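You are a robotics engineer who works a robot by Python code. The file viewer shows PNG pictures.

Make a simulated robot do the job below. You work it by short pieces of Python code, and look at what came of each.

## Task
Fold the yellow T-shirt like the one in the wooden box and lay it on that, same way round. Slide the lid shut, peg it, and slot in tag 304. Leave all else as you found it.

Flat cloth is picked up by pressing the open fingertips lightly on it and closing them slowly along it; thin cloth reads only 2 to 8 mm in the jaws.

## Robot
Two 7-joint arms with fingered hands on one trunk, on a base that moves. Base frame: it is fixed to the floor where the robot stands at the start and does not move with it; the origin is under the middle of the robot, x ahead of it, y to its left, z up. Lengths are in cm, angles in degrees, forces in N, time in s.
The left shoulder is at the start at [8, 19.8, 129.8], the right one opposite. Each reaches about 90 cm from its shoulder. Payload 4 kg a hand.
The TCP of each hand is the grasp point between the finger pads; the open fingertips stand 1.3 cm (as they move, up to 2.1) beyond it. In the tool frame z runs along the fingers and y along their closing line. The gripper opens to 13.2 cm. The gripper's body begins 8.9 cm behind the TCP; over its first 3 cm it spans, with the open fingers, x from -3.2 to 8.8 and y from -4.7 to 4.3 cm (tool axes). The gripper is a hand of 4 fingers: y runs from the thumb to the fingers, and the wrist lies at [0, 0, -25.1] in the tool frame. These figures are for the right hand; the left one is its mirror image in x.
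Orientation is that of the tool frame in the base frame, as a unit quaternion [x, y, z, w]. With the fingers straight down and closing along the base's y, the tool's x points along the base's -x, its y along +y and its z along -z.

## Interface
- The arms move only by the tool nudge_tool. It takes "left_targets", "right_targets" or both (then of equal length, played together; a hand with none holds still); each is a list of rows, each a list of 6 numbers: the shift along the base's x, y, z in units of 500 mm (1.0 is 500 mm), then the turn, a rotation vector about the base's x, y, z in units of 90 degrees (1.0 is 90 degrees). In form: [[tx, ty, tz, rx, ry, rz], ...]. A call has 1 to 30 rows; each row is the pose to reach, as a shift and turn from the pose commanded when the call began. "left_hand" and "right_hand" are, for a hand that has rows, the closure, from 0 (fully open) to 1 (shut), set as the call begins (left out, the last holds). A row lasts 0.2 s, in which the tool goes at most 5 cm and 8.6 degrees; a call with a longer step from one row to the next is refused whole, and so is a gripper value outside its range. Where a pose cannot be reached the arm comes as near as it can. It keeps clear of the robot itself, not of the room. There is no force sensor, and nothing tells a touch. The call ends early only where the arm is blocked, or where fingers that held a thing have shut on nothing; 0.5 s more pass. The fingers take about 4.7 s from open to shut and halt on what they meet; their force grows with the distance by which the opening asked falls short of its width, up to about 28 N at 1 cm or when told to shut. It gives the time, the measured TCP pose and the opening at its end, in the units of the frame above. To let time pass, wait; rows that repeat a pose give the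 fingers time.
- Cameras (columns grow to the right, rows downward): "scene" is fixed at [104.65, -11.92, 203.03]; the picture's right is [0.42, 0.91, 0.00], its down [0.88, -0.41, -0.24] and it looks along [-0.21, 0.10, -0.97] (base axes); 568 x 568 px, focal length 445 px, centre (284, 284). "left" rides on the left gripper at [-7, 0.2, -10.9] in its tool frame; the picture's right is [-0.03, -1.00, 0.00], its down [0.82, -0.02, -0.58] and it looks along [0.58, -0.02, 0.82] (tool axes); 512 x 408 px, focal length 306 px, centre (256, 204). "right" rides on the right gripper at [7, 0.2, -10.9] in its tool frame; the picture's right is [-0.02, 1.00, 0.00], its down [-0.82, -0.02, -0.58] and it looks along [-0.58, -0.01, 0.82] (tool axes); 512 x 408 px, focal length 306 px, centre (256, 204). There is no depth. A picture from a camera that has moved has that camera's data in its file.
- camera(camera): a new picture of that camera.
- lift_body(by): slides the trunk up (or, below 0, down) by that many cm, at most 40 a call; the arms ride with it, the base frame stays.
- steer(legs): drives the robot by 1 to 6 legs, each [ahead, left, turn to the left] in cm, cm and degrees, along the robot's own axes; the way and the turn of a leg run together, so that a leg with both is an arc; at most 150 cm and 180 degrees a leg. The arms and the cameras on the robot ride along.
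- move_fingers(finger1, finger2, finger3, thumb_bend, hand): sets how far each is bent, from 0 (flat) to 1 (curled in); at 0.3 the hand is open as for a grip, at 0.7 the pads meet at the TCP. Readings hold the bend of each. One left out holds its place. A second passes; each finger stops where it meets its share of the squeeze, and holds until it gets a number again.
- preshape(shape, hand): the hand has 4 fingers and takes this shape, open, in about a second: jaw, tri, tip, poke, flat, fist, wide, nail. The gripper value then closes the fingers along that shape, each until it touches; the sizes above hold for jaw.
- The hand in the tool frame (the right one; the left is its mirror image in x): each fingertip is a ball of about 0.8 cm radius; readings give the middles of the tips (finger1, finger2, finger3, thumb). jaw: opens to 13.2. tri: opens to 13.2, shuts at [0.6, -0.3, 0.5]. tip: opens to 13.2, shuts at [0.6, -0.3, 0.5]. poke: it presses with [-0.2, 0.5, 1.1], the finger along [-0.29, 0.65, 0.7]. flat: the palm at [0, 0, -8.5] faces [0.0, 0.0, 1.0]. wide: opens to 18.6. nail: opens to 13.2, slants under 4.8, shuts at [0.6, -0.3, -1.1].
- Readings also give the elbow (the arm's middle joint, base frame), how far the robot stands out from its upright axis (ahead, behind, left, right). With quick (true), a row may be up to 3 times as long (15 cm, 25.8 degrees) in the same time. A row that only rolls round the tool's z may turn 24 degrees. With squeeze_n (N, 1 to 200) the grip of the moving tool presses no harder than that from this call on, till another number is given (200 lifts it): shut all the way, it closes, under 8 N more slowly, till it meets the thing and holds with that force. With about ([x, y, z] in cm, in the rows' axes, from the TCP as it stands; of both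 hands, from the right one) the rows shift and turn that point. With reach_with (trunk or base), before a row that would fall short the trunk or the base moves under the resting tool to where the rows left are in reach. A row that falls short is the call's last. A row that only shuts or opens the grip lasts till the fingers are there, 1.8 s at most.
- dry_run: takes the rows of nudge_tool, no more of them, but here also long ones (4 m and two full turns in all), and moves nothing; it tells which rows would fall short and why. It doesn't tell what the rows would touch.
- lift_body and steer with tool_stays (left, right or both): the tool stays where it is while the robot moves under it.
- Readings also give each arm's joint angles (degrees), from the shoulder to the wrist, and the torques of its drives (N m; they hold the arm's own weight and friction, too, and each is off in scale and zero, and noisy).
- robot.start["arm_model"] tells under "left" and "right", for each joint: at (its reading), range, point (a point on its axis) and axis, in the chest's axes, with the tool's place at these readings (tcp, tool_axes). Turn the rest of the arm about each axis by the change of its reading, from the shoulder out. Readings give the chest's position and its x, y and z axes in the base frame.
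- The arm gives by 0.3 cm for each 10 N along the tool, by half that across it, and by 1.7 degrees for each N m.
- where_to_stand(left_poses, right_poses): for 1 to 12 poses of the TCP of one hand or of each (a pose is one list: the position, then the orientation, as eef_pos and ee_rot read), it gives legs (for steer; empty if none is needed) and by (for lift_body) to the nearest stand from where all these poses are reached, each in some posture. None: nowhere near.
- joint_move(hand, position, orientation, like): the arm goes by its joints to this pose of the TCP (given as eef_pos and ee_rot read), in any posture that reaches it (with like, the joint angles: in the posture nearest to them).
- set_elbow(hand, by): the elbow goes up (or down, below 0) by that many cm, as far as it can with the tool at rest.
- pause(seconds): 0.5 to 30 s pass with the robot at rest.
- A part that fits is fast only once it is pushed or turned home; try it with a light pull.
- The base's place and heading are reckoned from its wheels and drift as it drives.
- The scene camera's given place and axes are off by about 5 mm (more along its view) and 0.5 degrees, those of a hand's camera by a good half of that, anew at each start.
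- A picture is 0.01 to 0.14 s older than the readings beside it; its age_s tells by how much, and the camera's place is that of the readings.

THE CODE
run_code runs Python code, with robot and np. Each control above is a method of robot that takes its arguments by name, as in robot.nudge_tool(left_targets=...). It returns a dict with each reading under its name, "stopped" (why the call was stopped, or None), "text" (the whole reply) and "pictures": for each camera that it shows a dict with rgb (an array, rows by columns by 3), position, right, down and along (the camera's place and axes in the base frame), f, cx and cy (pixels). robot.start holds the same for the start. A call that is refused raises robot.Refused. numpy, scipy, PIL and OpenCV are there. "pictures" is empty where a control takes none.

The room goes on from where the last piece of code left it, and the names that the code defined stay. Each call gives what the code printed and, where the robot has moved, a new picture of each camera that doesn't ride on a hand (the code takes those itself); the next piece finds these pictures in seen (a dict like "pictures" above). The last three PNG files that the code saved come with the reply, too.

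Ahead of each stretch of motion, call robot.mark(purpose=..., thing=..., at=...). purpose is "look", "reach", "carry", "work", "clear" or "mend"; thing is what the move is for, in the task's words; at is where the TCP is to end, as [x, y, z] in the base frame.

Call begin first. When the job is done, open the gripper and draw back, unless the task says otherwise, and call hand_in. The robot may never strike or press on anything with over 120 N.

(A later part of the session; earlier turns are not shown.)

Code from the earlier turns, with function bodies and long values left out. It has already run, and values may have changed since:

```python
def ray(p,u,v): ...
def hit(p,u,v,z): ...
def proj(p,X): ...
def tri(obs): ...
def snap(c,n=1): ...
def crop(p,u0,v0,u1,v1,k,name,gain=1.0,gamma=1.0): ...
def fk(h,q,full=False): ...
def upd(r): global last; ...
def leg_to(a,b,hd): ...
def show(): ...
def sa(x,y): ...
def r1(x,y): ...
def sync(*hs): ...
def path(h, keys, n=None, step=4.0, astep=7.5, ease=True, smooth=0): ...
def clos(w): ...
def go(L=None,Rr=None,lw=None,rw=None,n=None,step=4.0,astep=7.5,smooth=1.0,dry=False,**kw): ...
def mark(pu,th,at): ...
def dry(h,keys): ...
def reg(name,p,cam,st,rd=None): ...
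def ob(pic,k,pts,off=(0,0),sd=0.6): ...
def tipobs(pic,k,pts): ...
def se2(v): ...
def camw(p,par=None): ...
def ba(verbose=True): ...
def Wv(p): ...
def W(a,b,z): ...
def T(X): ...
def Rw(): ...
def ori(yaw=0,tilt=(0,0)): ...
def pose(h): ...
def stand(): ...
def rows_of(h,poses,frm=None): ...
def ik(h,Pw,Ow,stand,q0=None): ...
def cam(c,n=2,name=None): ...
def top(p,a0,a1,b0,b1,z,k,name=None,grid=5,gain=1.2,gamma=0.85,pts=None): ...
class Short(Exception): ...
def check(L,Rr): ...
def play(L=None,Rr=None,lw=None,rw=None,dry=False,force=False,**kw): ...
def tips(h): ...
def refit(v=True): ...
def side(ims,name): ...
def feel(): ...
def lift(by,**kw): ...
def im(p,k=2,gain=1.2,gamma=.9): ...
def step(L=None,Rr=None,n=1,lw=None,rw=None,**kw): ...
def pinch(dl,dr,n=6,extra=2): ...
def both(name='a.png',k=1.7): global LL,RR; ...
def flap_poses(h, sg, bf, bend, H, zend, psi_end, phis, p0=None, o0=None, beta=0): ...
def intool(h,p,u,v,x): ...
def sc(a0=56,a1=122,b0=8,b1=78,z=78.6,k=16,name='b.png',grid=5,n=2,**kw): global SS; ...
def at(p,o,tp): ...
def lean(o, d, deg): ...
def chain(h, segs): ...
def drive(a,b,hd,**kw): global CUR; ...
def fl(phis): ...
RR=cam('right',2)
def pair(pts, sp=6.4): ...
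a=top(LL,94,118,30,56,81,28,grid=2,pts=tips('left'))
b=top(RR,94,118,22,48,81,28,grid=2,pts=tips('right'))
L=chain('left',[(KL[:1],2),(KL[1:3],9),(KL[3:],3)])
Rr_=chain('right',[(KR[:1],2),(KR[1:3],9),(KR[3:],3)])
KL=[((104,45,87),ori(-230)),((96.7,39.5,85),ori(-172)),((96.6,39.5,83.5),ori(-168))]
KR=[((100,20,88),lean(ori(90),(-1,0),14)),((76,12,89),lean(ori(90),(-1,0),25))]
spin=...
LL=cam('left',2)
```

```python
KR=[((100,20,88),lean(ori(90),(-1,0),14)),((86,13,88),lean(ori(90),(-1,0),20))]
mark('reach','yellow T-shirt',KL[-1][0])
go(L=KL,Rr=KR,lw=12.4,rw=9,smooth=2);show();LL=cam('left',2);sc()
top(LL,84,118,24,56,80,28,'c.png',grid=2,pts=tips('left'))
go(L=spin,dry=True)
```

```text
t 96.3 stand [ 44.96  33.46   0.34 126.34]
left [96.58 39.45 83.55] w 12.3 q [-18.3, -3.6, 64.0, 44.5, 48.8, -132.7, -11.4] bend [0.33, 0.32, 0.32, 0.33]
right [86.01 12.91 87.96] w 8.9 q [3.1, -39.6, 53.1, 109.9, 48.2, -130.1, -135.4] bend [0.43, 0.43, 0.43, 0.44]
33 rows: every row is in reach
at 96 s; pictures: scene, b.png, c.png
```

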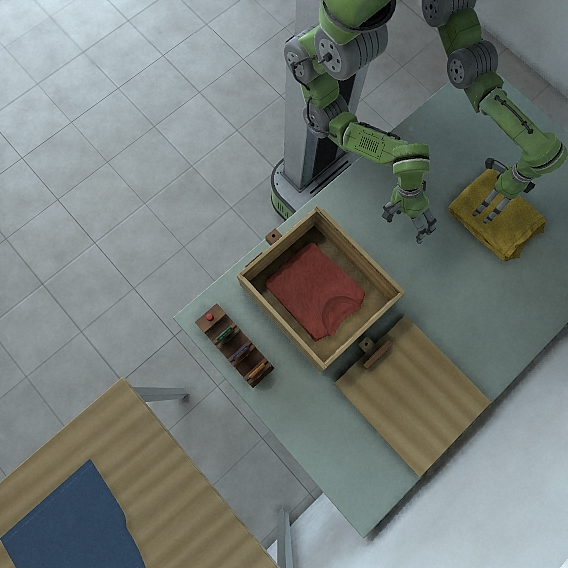

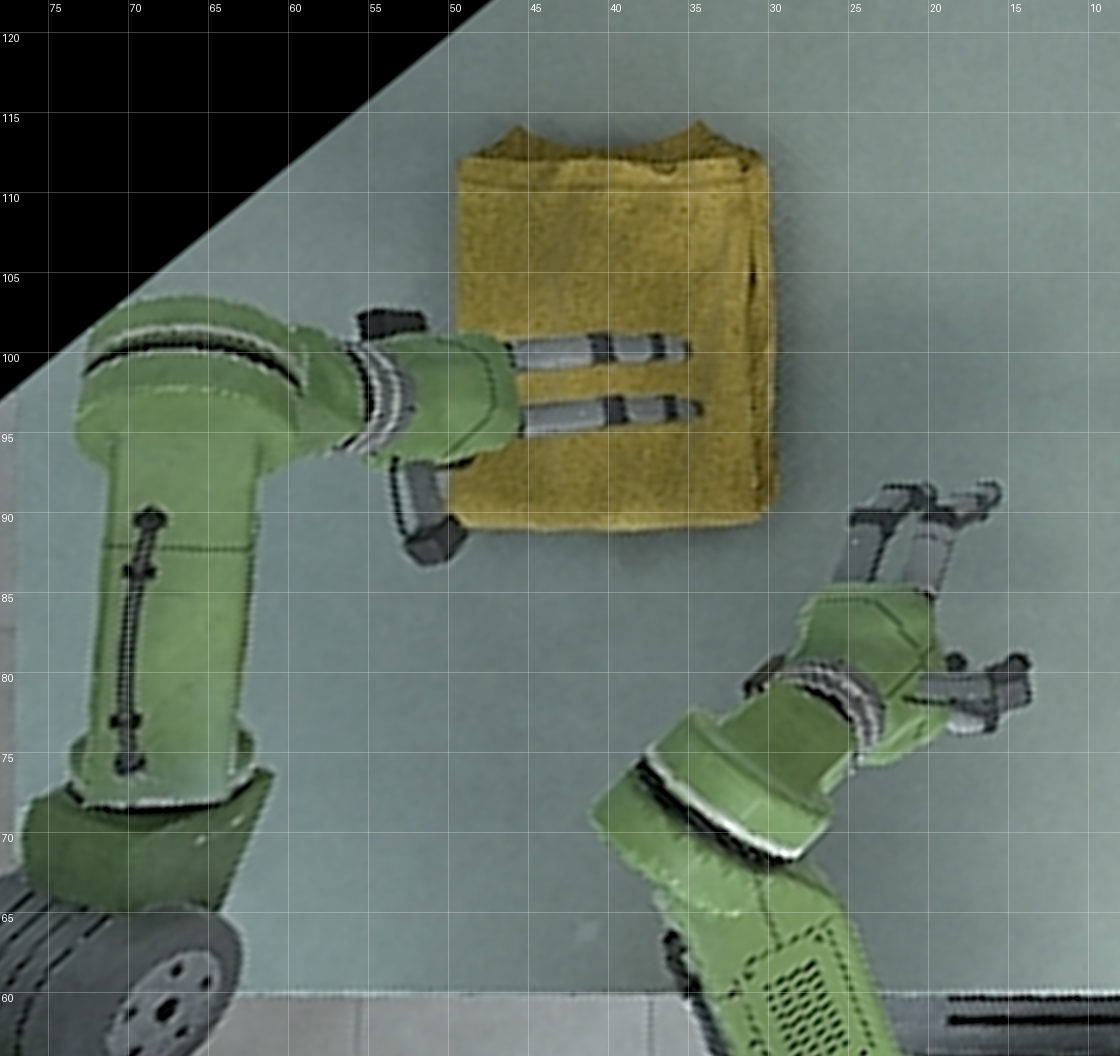

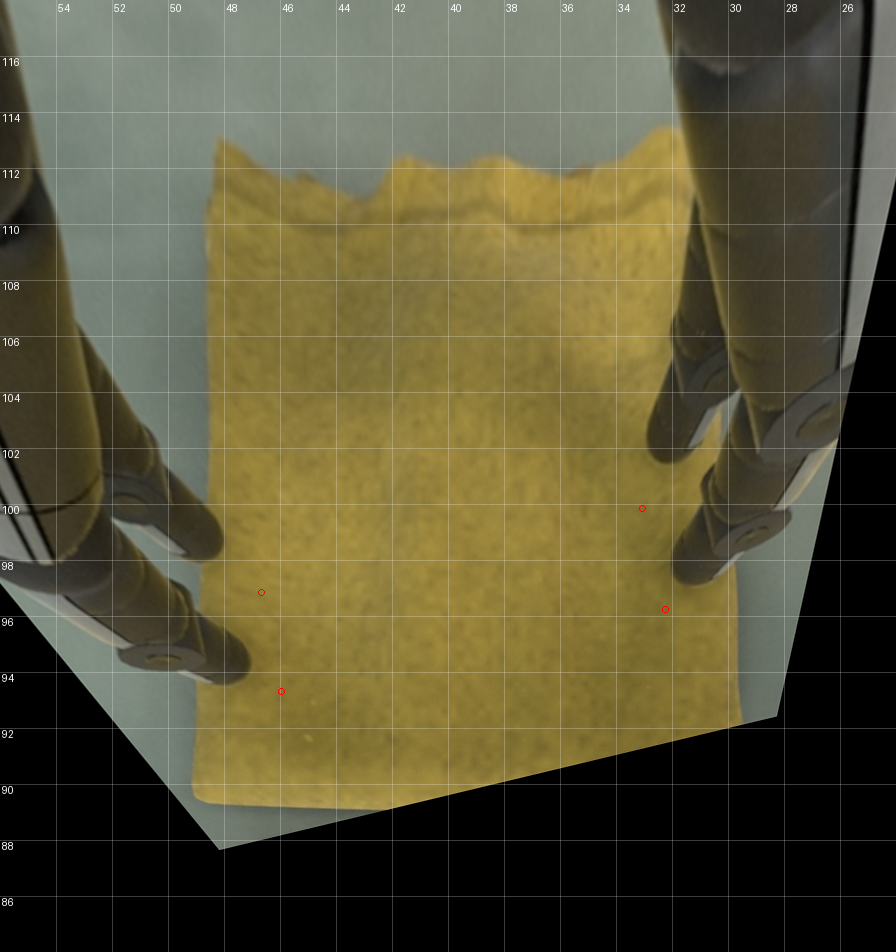

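```python
mark('reach','yellow T-shirt',(96.6,39.5,80.2))
go(L=[((96.6,39.5,80.0),ori(-168))],n=5);feel();LL=cam('left',1);im(LL,2).save('a.png')
```

```text
left cmd [96.6 39.5 80. ] is [96.58 39.41 80.23] tipz [79.74 79.74 79.72 79.76] w 12.3 tq [-0.41, 9.62, 10.97, 4.54, -0.11, 0.18, 0.03] ft [ 7.    0.5   7.1   0.5  -7.08  0.5  -7.03  0.46]
right cmd [86. 13. 88.] is [85.96 12.92 87.98] tipz [85.76 85.74 89.21 89.21] w 8.9 tq [-0.21, 1.34, 3.34, 5.09, 0.07, 0.37, -0.26] ft [ 5.33  0.44  5.18  0.52 -5.25  0.58 -5.25  0.58]
at 98 s; pictures: scene, a.png
```

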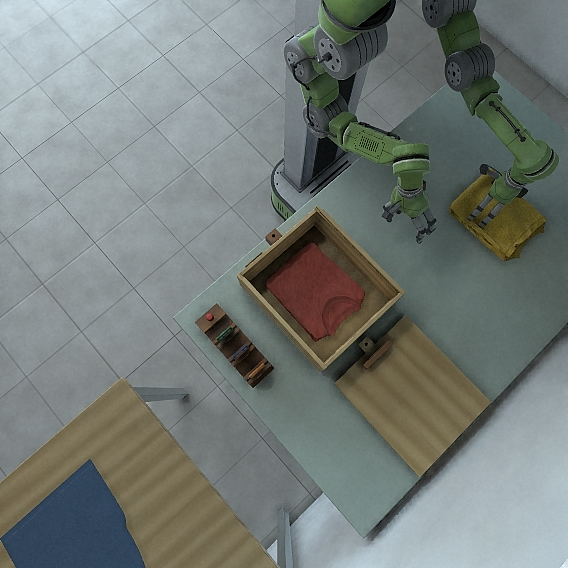

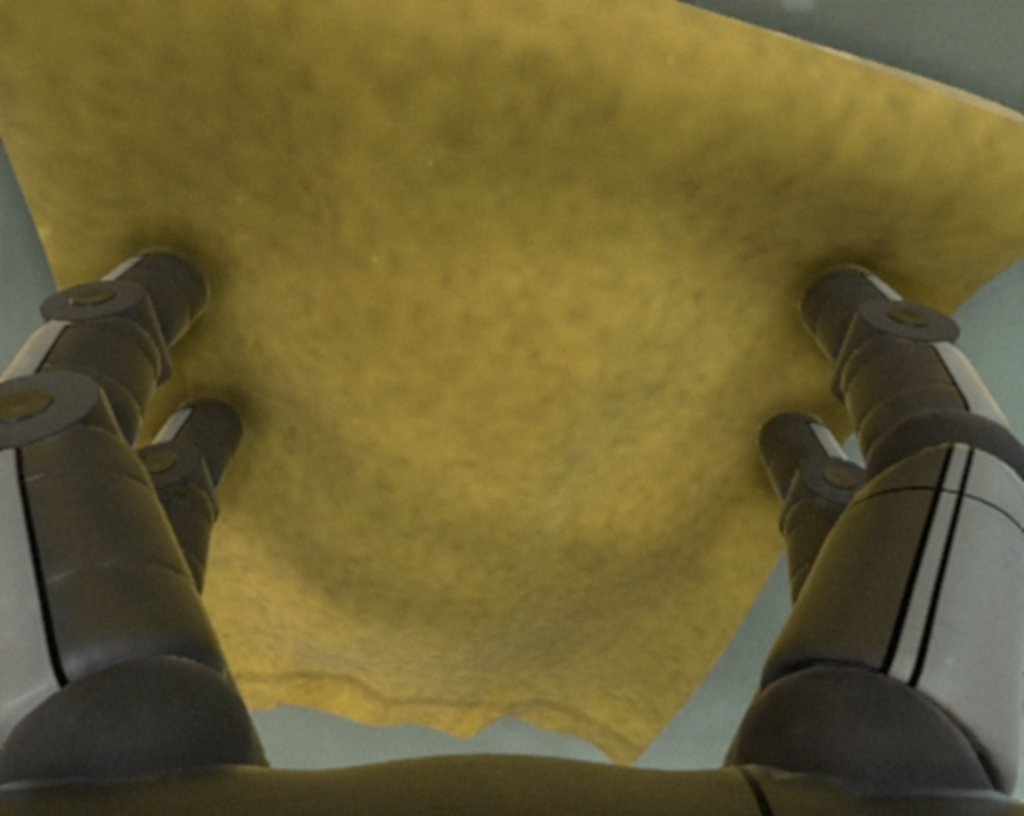

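```python
mark('work','yellow T-shirt',(71.5,31,80.2))
go(L=[((92,37,80),ori(-228))],astep=6.5);feel();LL=cam('left',1);im(LL,2).save('a.png');sc();
```

```text
left cmd [92. 37. 80.] is [92.07 36.85 80.23] tipz [79.73 79.71 79.72 79.73] w 12.38 tq [-1.39, 6.99, 10.52, 4.48, 0.42, 0.11, -0.05] ft [ 7.    0.5   7.06  0.53 -6.97  0.51 -7.    0.49]
right cmd [86. 13. 88.] is [86.01 12.91 87.97] tipz [85.75 85.73 89.2  89.2 ] w 8.9 tq [0.02, 1.16, 3.82, 5.35, 0.03, 0.44, -0.33] ft [ 5.33  0.44  5.18  0.52 -5.25  0.58 -5.25  0.58]
at 101 s; pictures: scene, a.png, b.png
```

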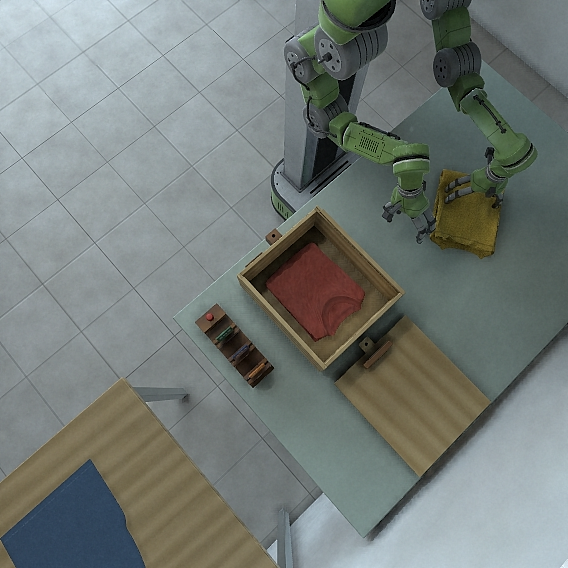

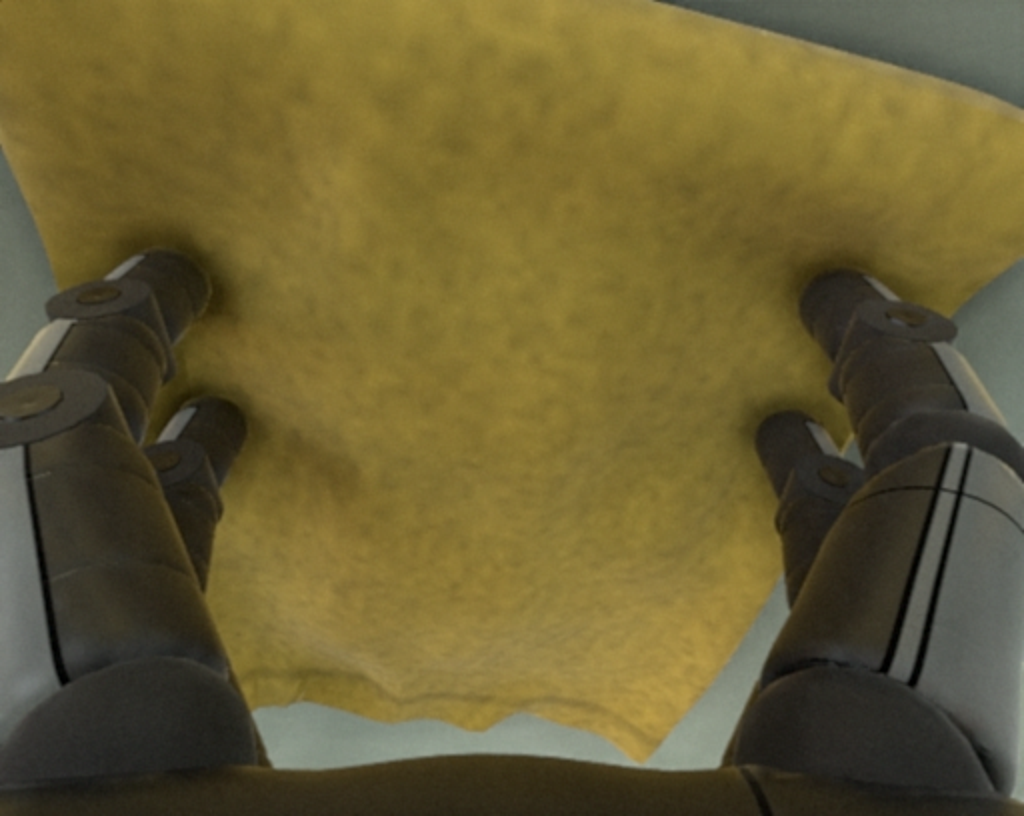

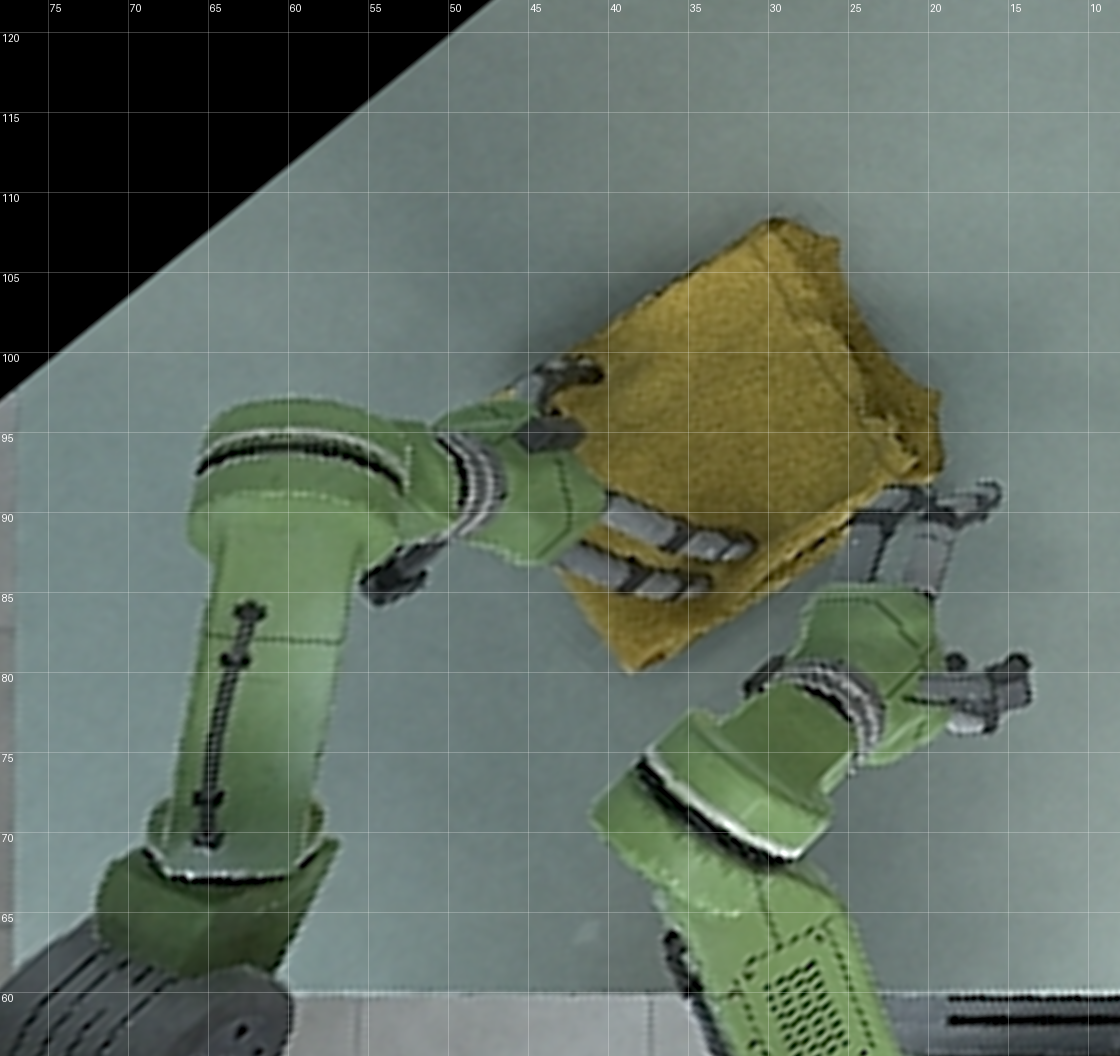

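```python
mark('work','yellow T-shirt',(71.3,31,80.2))
go(L=[((87,33.5,80),ori(-288)),((81,31,80),ori(-348.5)),((71.3,31,80),ori(-348.5))],astep=7,step=2.5,smooth=1);feel();show()
LL=cam('left',2);im(LL,2).save('a.png');sc(48,100,8,60,k=20);
```

```text
left cmd [71.3 31.  80. ] is [71.34 30.91 80.26] tipz [79.76 79.74 79.73 79.66] w 12.4 tq [-1.4, 2.28, 8.62, 4.61, 0.41, 0.16, 0.06] ft [ 7.    0.5   7.06  0.53 -7.12  0.53 -7.01  0.59]
right cmd [86. 13. 88.] is [85.99 12.92 87.98] tipz [85.76 85.74 89.21 89.21] w 8.9 tq [-0.33, 1.19, 4.01, 5.13, 0.12, 0.41, -0.32] ft [ 5.33  0.44  5.18  0.52 -5.25  0.58 -5.25  0.58]
t 106.8 stand [ 44.96  33.46   0.34 126.34]
left [71.34 30.91 80.26] w 12.4 q [-51.2, -35.0, 54.3, 91.5, 57.0, -143.9, -150.6] bend [0.33, 0.32, 0.32, 0.32]
right [85.99 12.92 87.98] w 8.9 q [3.0, -39.5, 53.1, 109.7, 48.2, -130.2, -135.4] bend [0.43, 0.43, 0.43, 0.44]
at 107 s; pictures: scene, a.png, b.png
```

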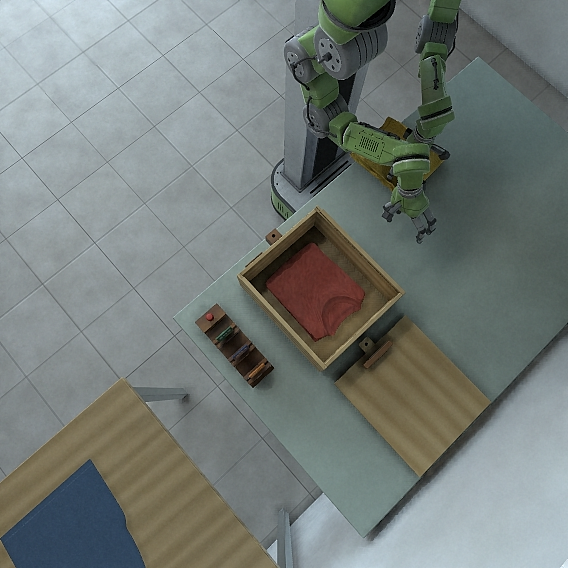

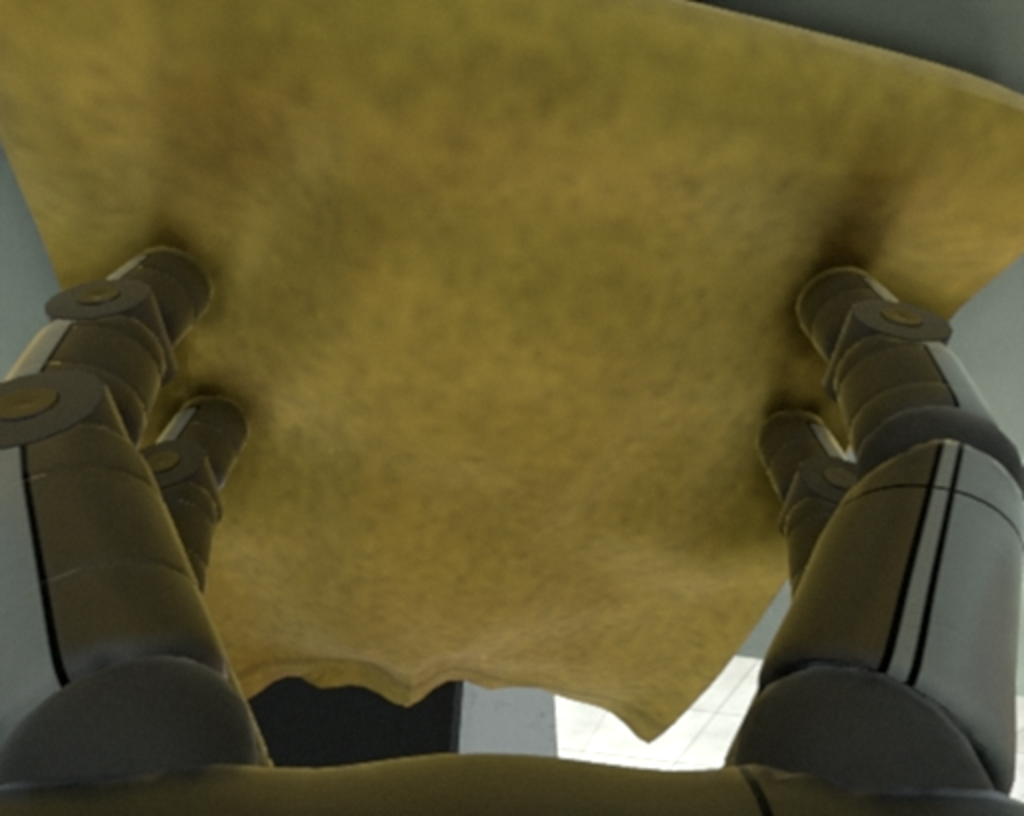

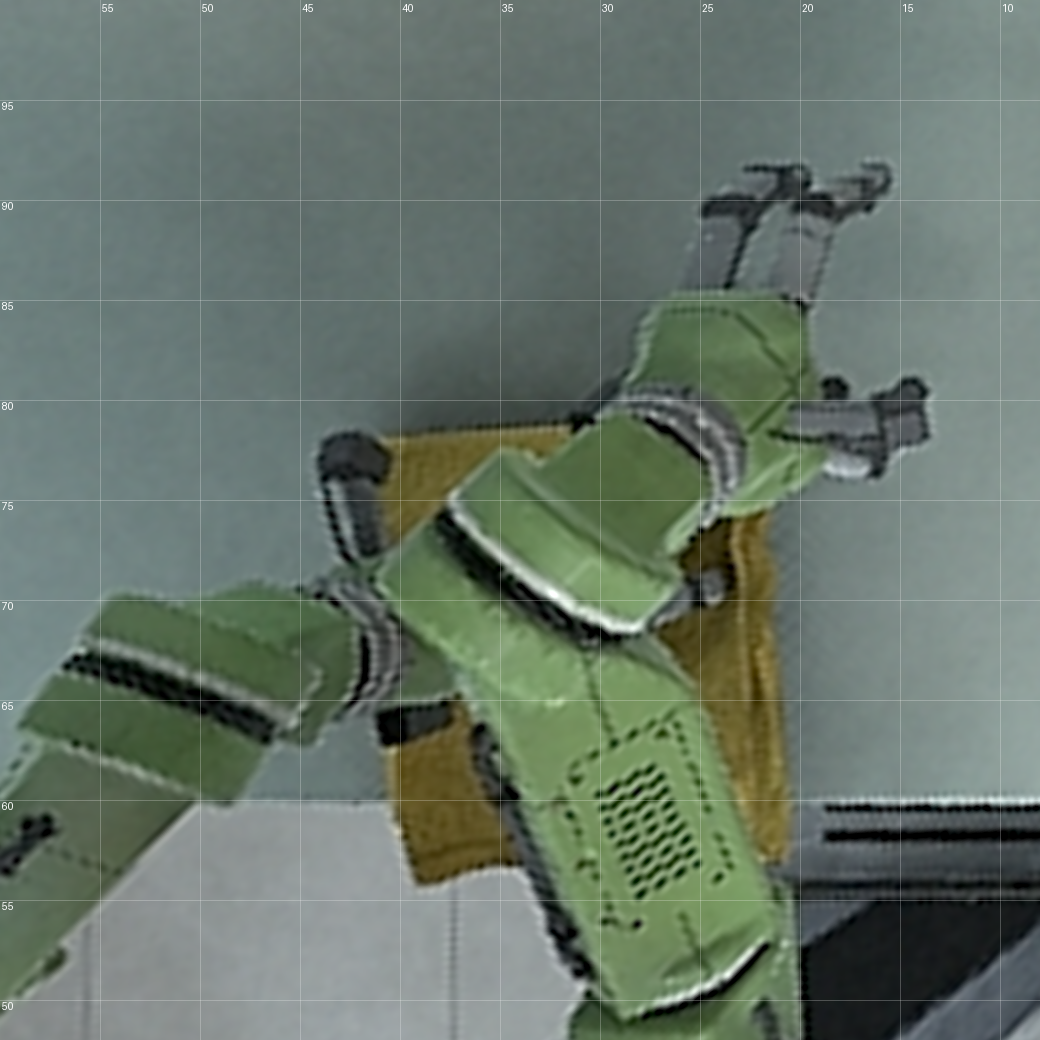

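```python
s=stand()
for rel in [40,44,48]:
  for ln in [70]:
    A=s[0]+rel;B=s[1]
    KL,KR=pair([(A-8,B,80,0,ln),(A,B,78.7,0,ln),(A+3,B,84,0,ln),(A+12,B,100,0,60),(A+14,B,118,0,60)])
    KL=[((74,36,86),ori(-320)),((A-6,B+9,86),lean(ori(-270),(-1,0),30))]+KL
    KR=[((86,15,88),lean(ori(90),(-1,0),25)),((A-4,B-10,86),lean(ori(90),(-1,0),40))]+KR
    print(rel,ln);go(L=KL,Rr=KR,dry=True)
    for h,K in (('left',KL),('right',KR)):
        q=None
        for p,o in K:
            q,e,pts=ik(h,p,o,s,q);print('  ',h,p,q.round(0),round(e,1),pts[3].round(0))
```

```text
40 70
35 rows: every row is in reach
   left (74, 36, 86) [ -39.  -49.   76.   87.   63. -152. -128.] 0.0 [ 51.  54. 102.]
   left (np.float64(78.95717081734513), np.float64(42.462056866785126), 86) [ -39.  -58.   53.  116.   15. -104. -112.] 0.0 [ 43.  61. 100.]
   left [76.96 39.86 80.  ] [ -87.  -51.   31.   98.  -40. -100.  -49.] 0.0 [52. 69. 99.]
   left [84.96 39.86 78.7 ] [-57. -46.  30.  93. -57. -64. -71.] 0.0 [46. 64. 97.]
   left [87.96 39.86 84.  ] [-49. -48.  37.  98. -51. -59. -87.] 0.0 [44. 63. 98.]
   left [ 96.96  39.86 100.  ] [ -31.  -42.   64.   99.   -5.  -81. -129.] 0.0 [ 51.  54. 100.]
   left [ 98.96  39.86 118.  ] [ -29.  -28.   90.   86.   11. -111. -129.] 0.0 [ 60.  49. 107.]
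   right (86, 15, 88) [  -3.  -40.   48.  115.   40. -121. -136.] 0.0 [48. 14. 97.]
   right (np.float64(80.95717081734513), np.float64(23.462056866785126), 86) [ -38.  -51.   33.  127.    3.  -92. -115.] 0.0 [41.  5. 99.]
   right [76.96 27.06 80.  ] [ -87.  -44.   17.  107.  -39. -102.  -49.] 0.0 [52. -2. 98.]
   right [84.96 27.06 78.7 ] [-57. -39.  16. 102. -55. -65. -73.] 0.0 [45.  2. 96.]
   right [87.96 27.06 84.  ] [-49. -41.  22. 108. -48. -60. -90.] 0.0 [44.  4. 97.]
   right [ 96.96  27.06 100.  ] [ -30.  -32.   49.  110.   -2.  -87. -130.] 0.0 [52. 14. 97.]
   right [ 98.96  27.06 118.  ] [ -28.  -18.   76.   95.   16. -119. -127.] 0.0 [ 63.  19. 105.]
44 70
35 rows: every row is in reach
   left (74, 36, 86) [ -39.  -49.   76.   87.   63. -152. -128.] 0.0 [ 51.  54. 102.]
   left (np.float64(82.95717081734513), np.float64(42.462056866785126), 86) [ -32.  -52.   55.  109.   18. -105. -118.] 0.0 [45. 58. 99.]
   left [80.96 39.86 80.  ] [-71. -49.  30.  98. -50. -80. -62.] 0.0 [48. 67. 98.]
   left [88.96 39.86 78.7 ] [-47. -41.  30.  90. -58. -53. -80.] 0.0 [45. 61. 96.]
   left [91.96 39.86 84.  ] [-41. -43.  38.  94. -49. -51. -96.] 0.0 [45. 60. 97.]
   left [100.96  39.86 100.  ] [ -27.  -34.   64.   92.   -3.  -79. -133.] 0.0 [ 54.  52. 100.]
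   left [102.96  39.86 118.  ] [ -26.  -18.   86.   78.   13. -107. -132.] 0.0 [ 63.  48. 107.]
   right (86, 15, 88) [  -3.  -40.   48.  115.   40. -121. -136.] 0.0 [48. 14. 97.]
   right (np.float64(84.95717081734513), np.float64(23.462056866785126), 86) [ -31.  -44.   35.  121.    8.  -92. -123.] 0.0 [43.  8. 97.]
   right [80.96 27.06 80.  ] [-71. -42.  16. 107. -49. -82. -64.] 0.0 [48. -1. 97.]
   right [88.96 27.06 78.7 ] [-46. -34.  16. 100. -56. -54. -83.] 0.0 [45.  6. 95.]
   right [91.96 27.06 84.  ] [-40. -36.  23. 104. -46. -52. -99.] 0.0 [45.  7. 96.]
   right [100.96  27.06 100.  ] [ -26.  -25.   48.  103.    0.  -85. -133.] 0.0 [55. 15. 97.]
   right [102.96  27.06 118.  ] [ -25.   -9.   72.   89.   17. -116. -130.] 0.0 [ 65.  20. 105.]
48 70
35 rows: every row is in reach
   left (74, 36, 86) [ -39.  -49.   76.   87.   63. -152. -128.] 0.0 [ 51.  54. 102.]
   left (np.float64(86.95717081734513), np.float64(42.462056866785126), 86) [ -27.  -45.   57.  102.   20. -105. -123.] 0.0 [48. 56. 99.]
   left [84.96 39.86 80.  ] [-57. -46.  29.  97. -55. -65. -74.] 0.0 [45. 65. 97.]
   left [92.96 39.86 78.7 ] [-39. -36.  29.  87. -57. -45. -89.] 0.0 [46. 58. 96.]
   left [95.96 39.86 84.  ] [ -35.  -38.   38.   90.  -45.  -45. -105.] 0.0 [47. 57. 96.]
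   left [104.96  39.86 100.  ] [ -24.  -26.   62.   85.   -1.  -77. -136.] 0.0 [ 58.  51. 100.]
   left [106.96  39.86 118.  ] [ -23.   -9.   81.   72.   13. -104. -134.] 0.0 [ 66.  48. 108.]
   right (86, 15, 88) [  -3.  -40.   48.  115.   40. -121. -136.] 0.0 [48. 14. 97.]
   right (np.float64(88.95717081734513), np.float64(23.462056866785126), 86) [ -25.  -38.   36.  115.   11.  -92. -128.] 0.0 [46. 11. 96.]
   right [84.96 27.06 80.  ] [-57. -39.  15. 105. -53. -66. -75.] 0.0 [45.  2. 96.]
   right [92.96 27.06 78.7 ] [-38. -29.  16.  97. -55. -46. -92.] 0.0 [46.  8. 95.]
   right [95.96 27.06 84.  ] [ -34.  -30.   23.  100.  -42.  -47. -108.] 0.0 [47. 10. 95.]
   right [104.96  27.06 100.  ] [ -23.  -17.   47.   97.    2.  -83. -136.] 0.0 [59. 16. 98.]
   right [106.96  27.06 118.  ] [ -22.   -1.   66.   84.   18. -112. -132.] 0.0 [ 68.  20. 106.]
at 107 s; pictures: scene
```

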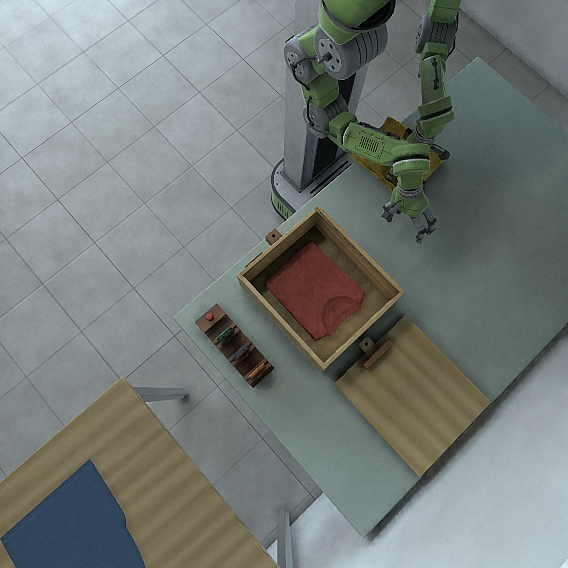

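```python
mark('clear','yellow T-shirt',(78,38,87))
go(L=[((71.3,31,83.5),ori(-348.5)),((74,34,86.5),ori(-330)),((80,40,87),lean(ori(-295),(-1,0),10))],lw=10,smooth=1)
mark('reach','yellow T-shirt',(47,37,87))
drive(12,30.5,0)
LL=cam('left',2,'L8');RR=cam('right',2,'R8');side([im(LL,1.7),im(RR,1.7)],'a.png');sc(44,96,4,56,k=20,n=4);
```

```text
STOPPED: stopped in row 4 (left hand): the held thing left the tool; the commanded pose is now the measured one
left off by [-6.65 -6.85 -1.2 ] 40.6
time_s: 108.6
left_eef_pos: [60.86, 54.58, 85.8]
left_ee_rot: [-0.37, 0.929, 0.0, 0.002]
left_gripper_width: 9.5
left_shape: jaw
left_bend: [0.4, 0.4, 0.4, 0.42]
left_fingertips: [[-1.8, 5.69, 0.51], [1.73, 5.66, 0.43], [1.8, -5.71, 0.61], [-1.84, -5.88, 0.49]]
left_joint angles: [-45.5, -41.2, 67.7, 89.1, 66.1, -155.1, -133.1]
left_joint torques: [-0.47, 3.7, 10.89, 5.42, 0.08, -0.02, 0.03]
left_elbow: [34.9, 67.9, 101.0]
right_eef_pos: [79.09, 39.19, 87.98]
right_ee_rot: [0.797, -0.579, 0.1, -0.14]
right_gripper_width: 8.9
right_shape: jaw
right_bend: [0.43, 0.43, 0.43, 0.44]
right_fingertips: [[1.8, 5.33, 0.44], [-1.78, 5.18, 0.52], [-1.71, -5.25, 0.58], [1.79, -5.25, 0.58]]
right_joint angles: [3.0, -38.2, 50.2, 110.7, 47.6, -129.3, -136.0]
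right_joint torques: [-0.31, 0.86, 3.23, 5.72, 0.1, 0.44, -0.32]
right_elbow: [44.3, 29.4, 98.2]
left joints allow a turn about the tool's z of: [40.0, -320.0]
trunk travel left (down, up): [-68.0, 16.0]
robot x, y, heading: [33.74, 46.17, 18.2]
stands out: [47.0, 28.0, 36.0, 30.0]
chest position: [33.83, 46.49, 127.03]
chest axes: [[0.9502, 0.3116, -0.0007], [-0.3116, 0.9502, 0.0004], [0.0008, -0.0001, 1.0]]
stopped in row 4 (left hand): the held thing left the tool; the commanded pose is now the measured one
Traceback (most recent call last):
  File "code50", line 3, in <module>
    go(L=[((71.3,31,83.5),ori(-348.5)),((74,34,86.5),ori(-330)),((80,40,87),lean(ori(-295),(-1,0),10))],lw=10,smooth=1)
    ~~^^^^^^^^^^^^^^^^^^^^^^^^^^^^^^^^^^^^^^^^^^^^^^^^^^^^^^^^^^^^^^^^^^^^^^^^^^^^^^^^^^^^^^^^^^^^^^^^^^^^^^^^^^^^^^^^^
  File "code8", line 48, in go
    return play(None if L is None else path('left',L,n,step,astep,smooth=smooth),None if Rr is None else path('right',Rr,n,step,astep,smooth=smooth),lw,rw,dry,**kw)
  File "code12", line 73, in play
    print(r['text']);sync();raise Short('call ended early')
                            ^^^^^^^^^^^^^^^^^^^^^^^^^^^^^^^
Short: call ended early
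at 109 s; pictures: scene
```

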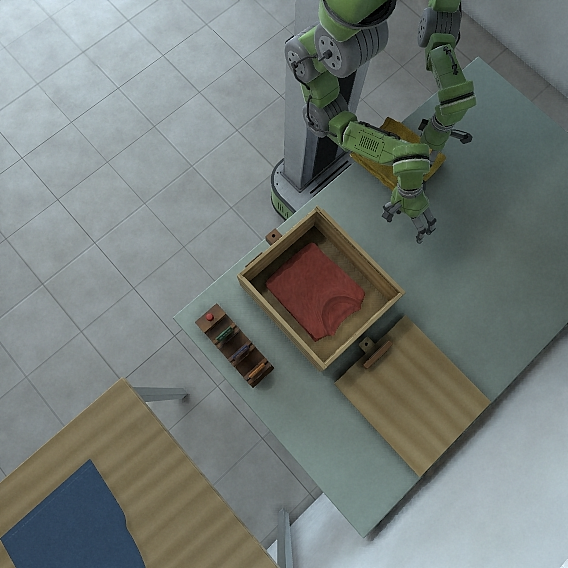

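```python
both();sc(44,96,4,56,k=20,n=2);show()
```

```text
t 108.6 stand [ 44.96  33.46   0.34 127.03]
left [73.35 33.15 85.8 ] w 9.5 q [-45.5, -41.2, 67.7, 89.1, 66.1, -155.1, -133.1] bend [0.4, 0.4, 0.4, 0.42]
right [85.98 12.91 87.98] w 8.9 q [3.0, -38.2, 50.2, 110.7, 47.6, -129.3, -136.0] bend [0.43, 0.43, 0.43, 0.44]
at 109 s; pictures: a.png, b.png
```

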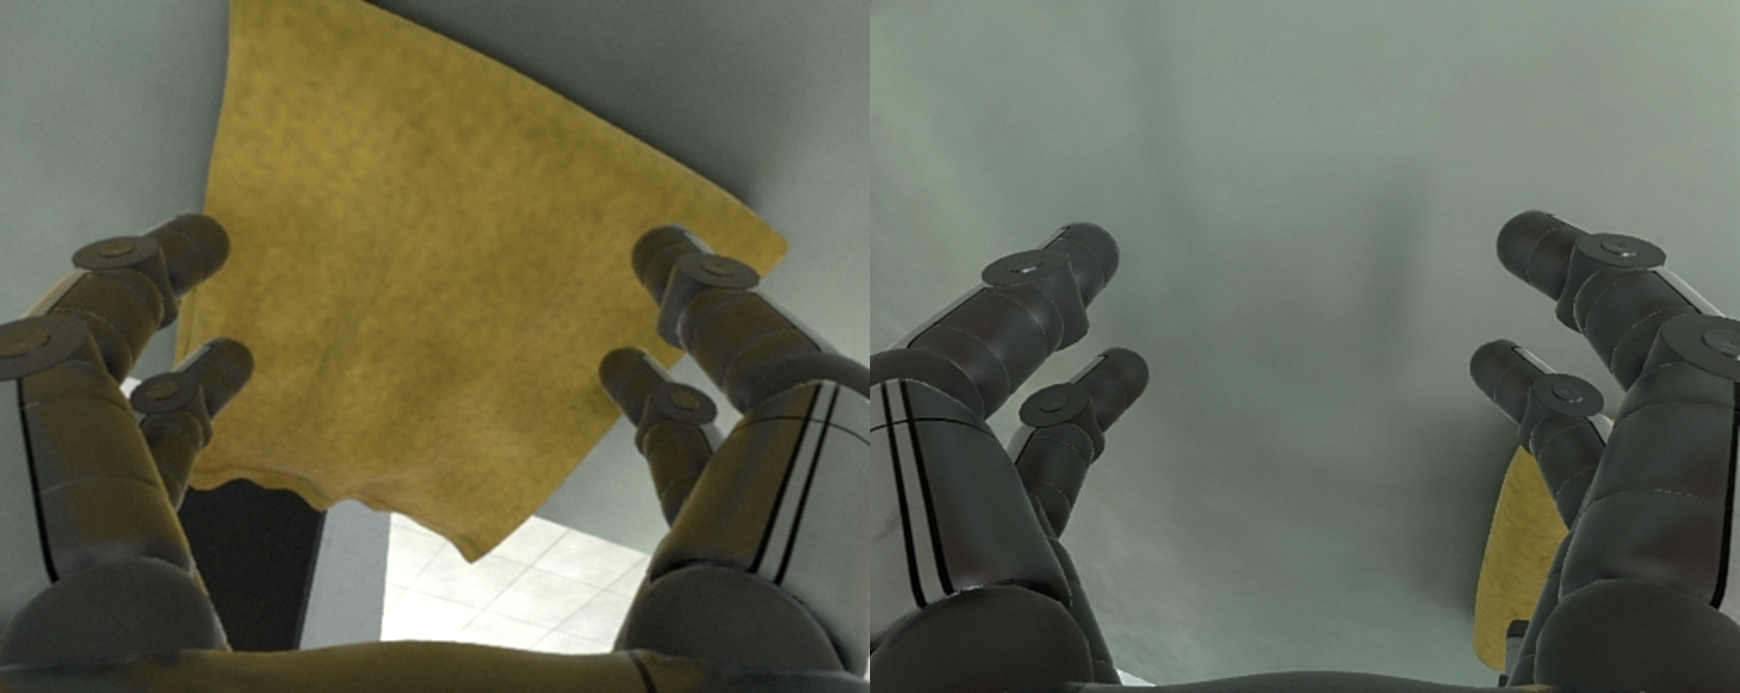

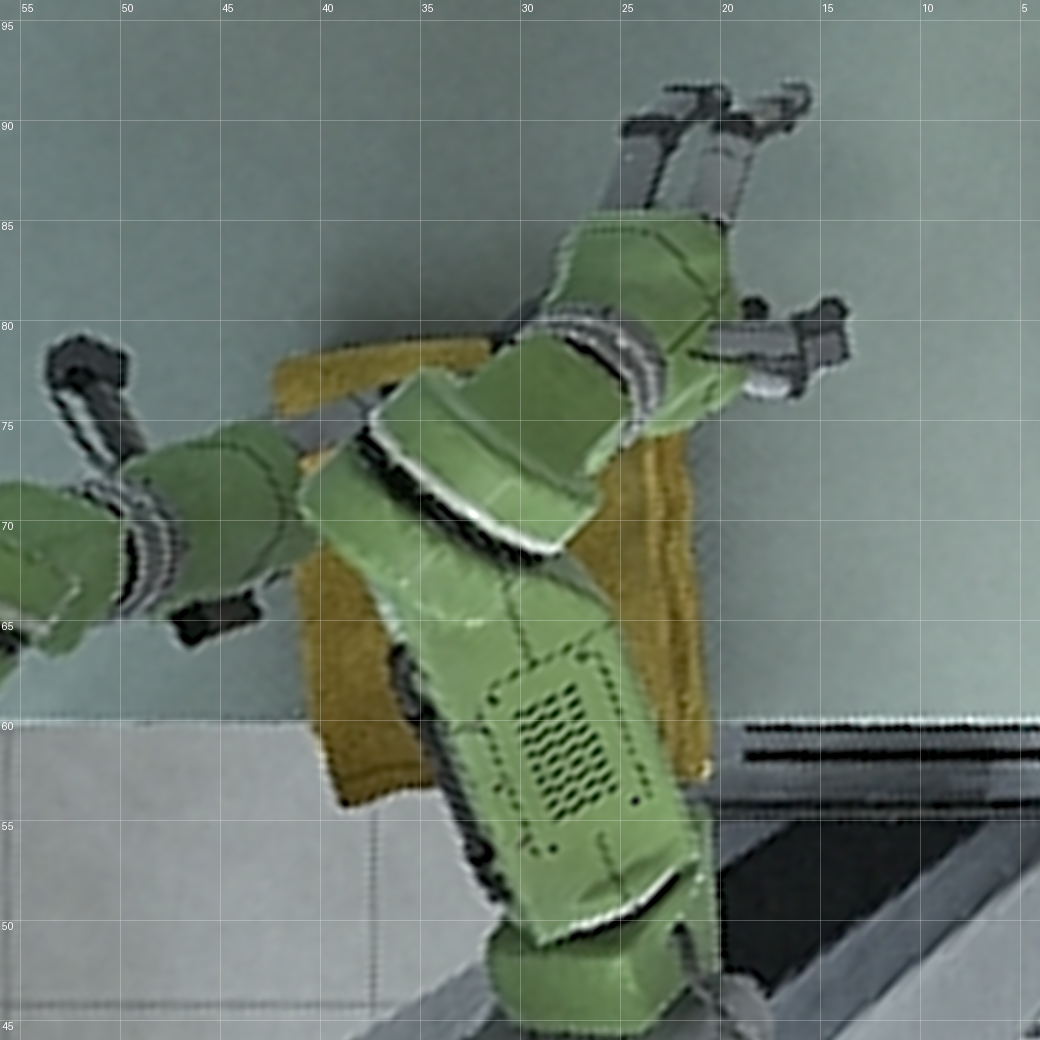

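```python
mark('reach','yellow T-shirt',(50,36.7,81))
drive(12,30.5,0)
SS=cam('scene',4);sc(44,96,4,56,k=20,n=4)
KL,KR=pair([(49.5,30.3,81.5,3,70)])
KL=[((46,36,86),lean(ori(-280),(-1,0),25))]+KL
KR=[((51,16,86),lean(ori(91),(-1,0),40))]+KR
go(L=KL,Rr=KR,dry=True)
```

```text
[]
t 110.7 stand [ 11.95  30.9    0.44 127.03]
left [40.01 30.31 85.9 ] w 9.57 q [-45.5, -41.1, 67.6, 89.1, 66.0, -155.1, -133.2] bend [0.4, 0.4, 0.4, 0.42]
right [52.67 10.09 88.15] w 8.9 q [3.0, -38.0, 50.2, 110.6, 47.5, -129.2, -136.0] bend [0.43, 0.43, 0.43, 0.44]
18 rows: every row is in reach
at 111 s; pictures: scene, b.png
```

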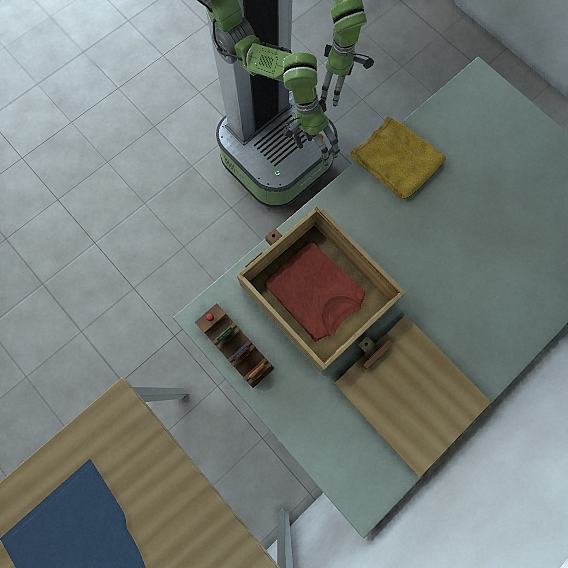

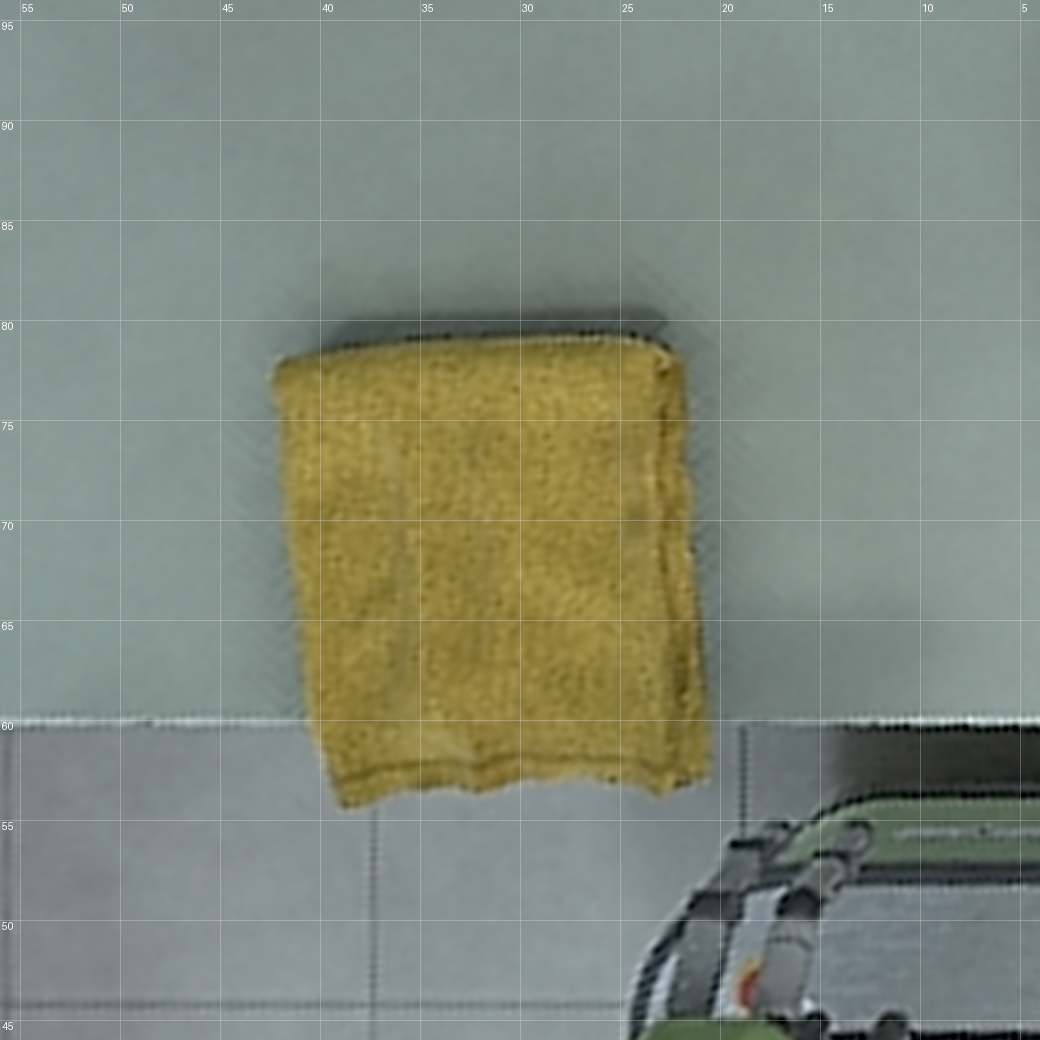

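```python
KL,KR=pair([(49.5,30.2,80.5,3,75)])
KL=[((45,36,85),lean(ori(-282),(-1,0),25))]+KL
KR=[((50.5,17,85),lean(ori(91),(-1,0),42))]+KR
mark('reach','yellow T-shirt',KL[-1][0])
go(L=KL,Rr=KR,lw=9.5,rw=9.5,smooth=1.5);show();print(tips('left'),tips('right'))
LL=cam('left',2,'L8');RR=cam('right',2,'R8');side([im(LL,1.7),im(RR,1.7)],'a.png');S8=cam('scene',4,'S8');crop(S8,310,80,450,220,8,'b.png',1.3,.85)
```

```text
left off by [ 0.4   0.06 -0.21] 0.4
right off by [ 0.39  0.09 -0.15] 0.3
t 115.5 stand [ 11.95  30.9    0.44 126.8 ]
left [49.57 36.65 80.29] w 9.72 q [-70.8, -38.1, 16.9, 99.1, -54.1, -83.9, -58.0] bend [0.41, 0.41, 0.41, 0.4]
right [50.23 23.9  80.35] w 9.35 q [-62.7, -37.7, 5.9, 108.9, -61.1, -68.4, -65.2] bend [0.41, 0.41, 0.41, 0.43]
[[48.51 38.35 74.72]
 [48.77 34.77 74.68]
 [51.6  34.97 85.51]
 [51.44 38.64 85.57]] [[49.33 22.03 74.93]
 [49.14 25.64 74.89]
 [52.06 25.9  85.55]
 [52.36 22.3  85.5 ]]
at 116 s; pictures: scene, a.png, b.png
```

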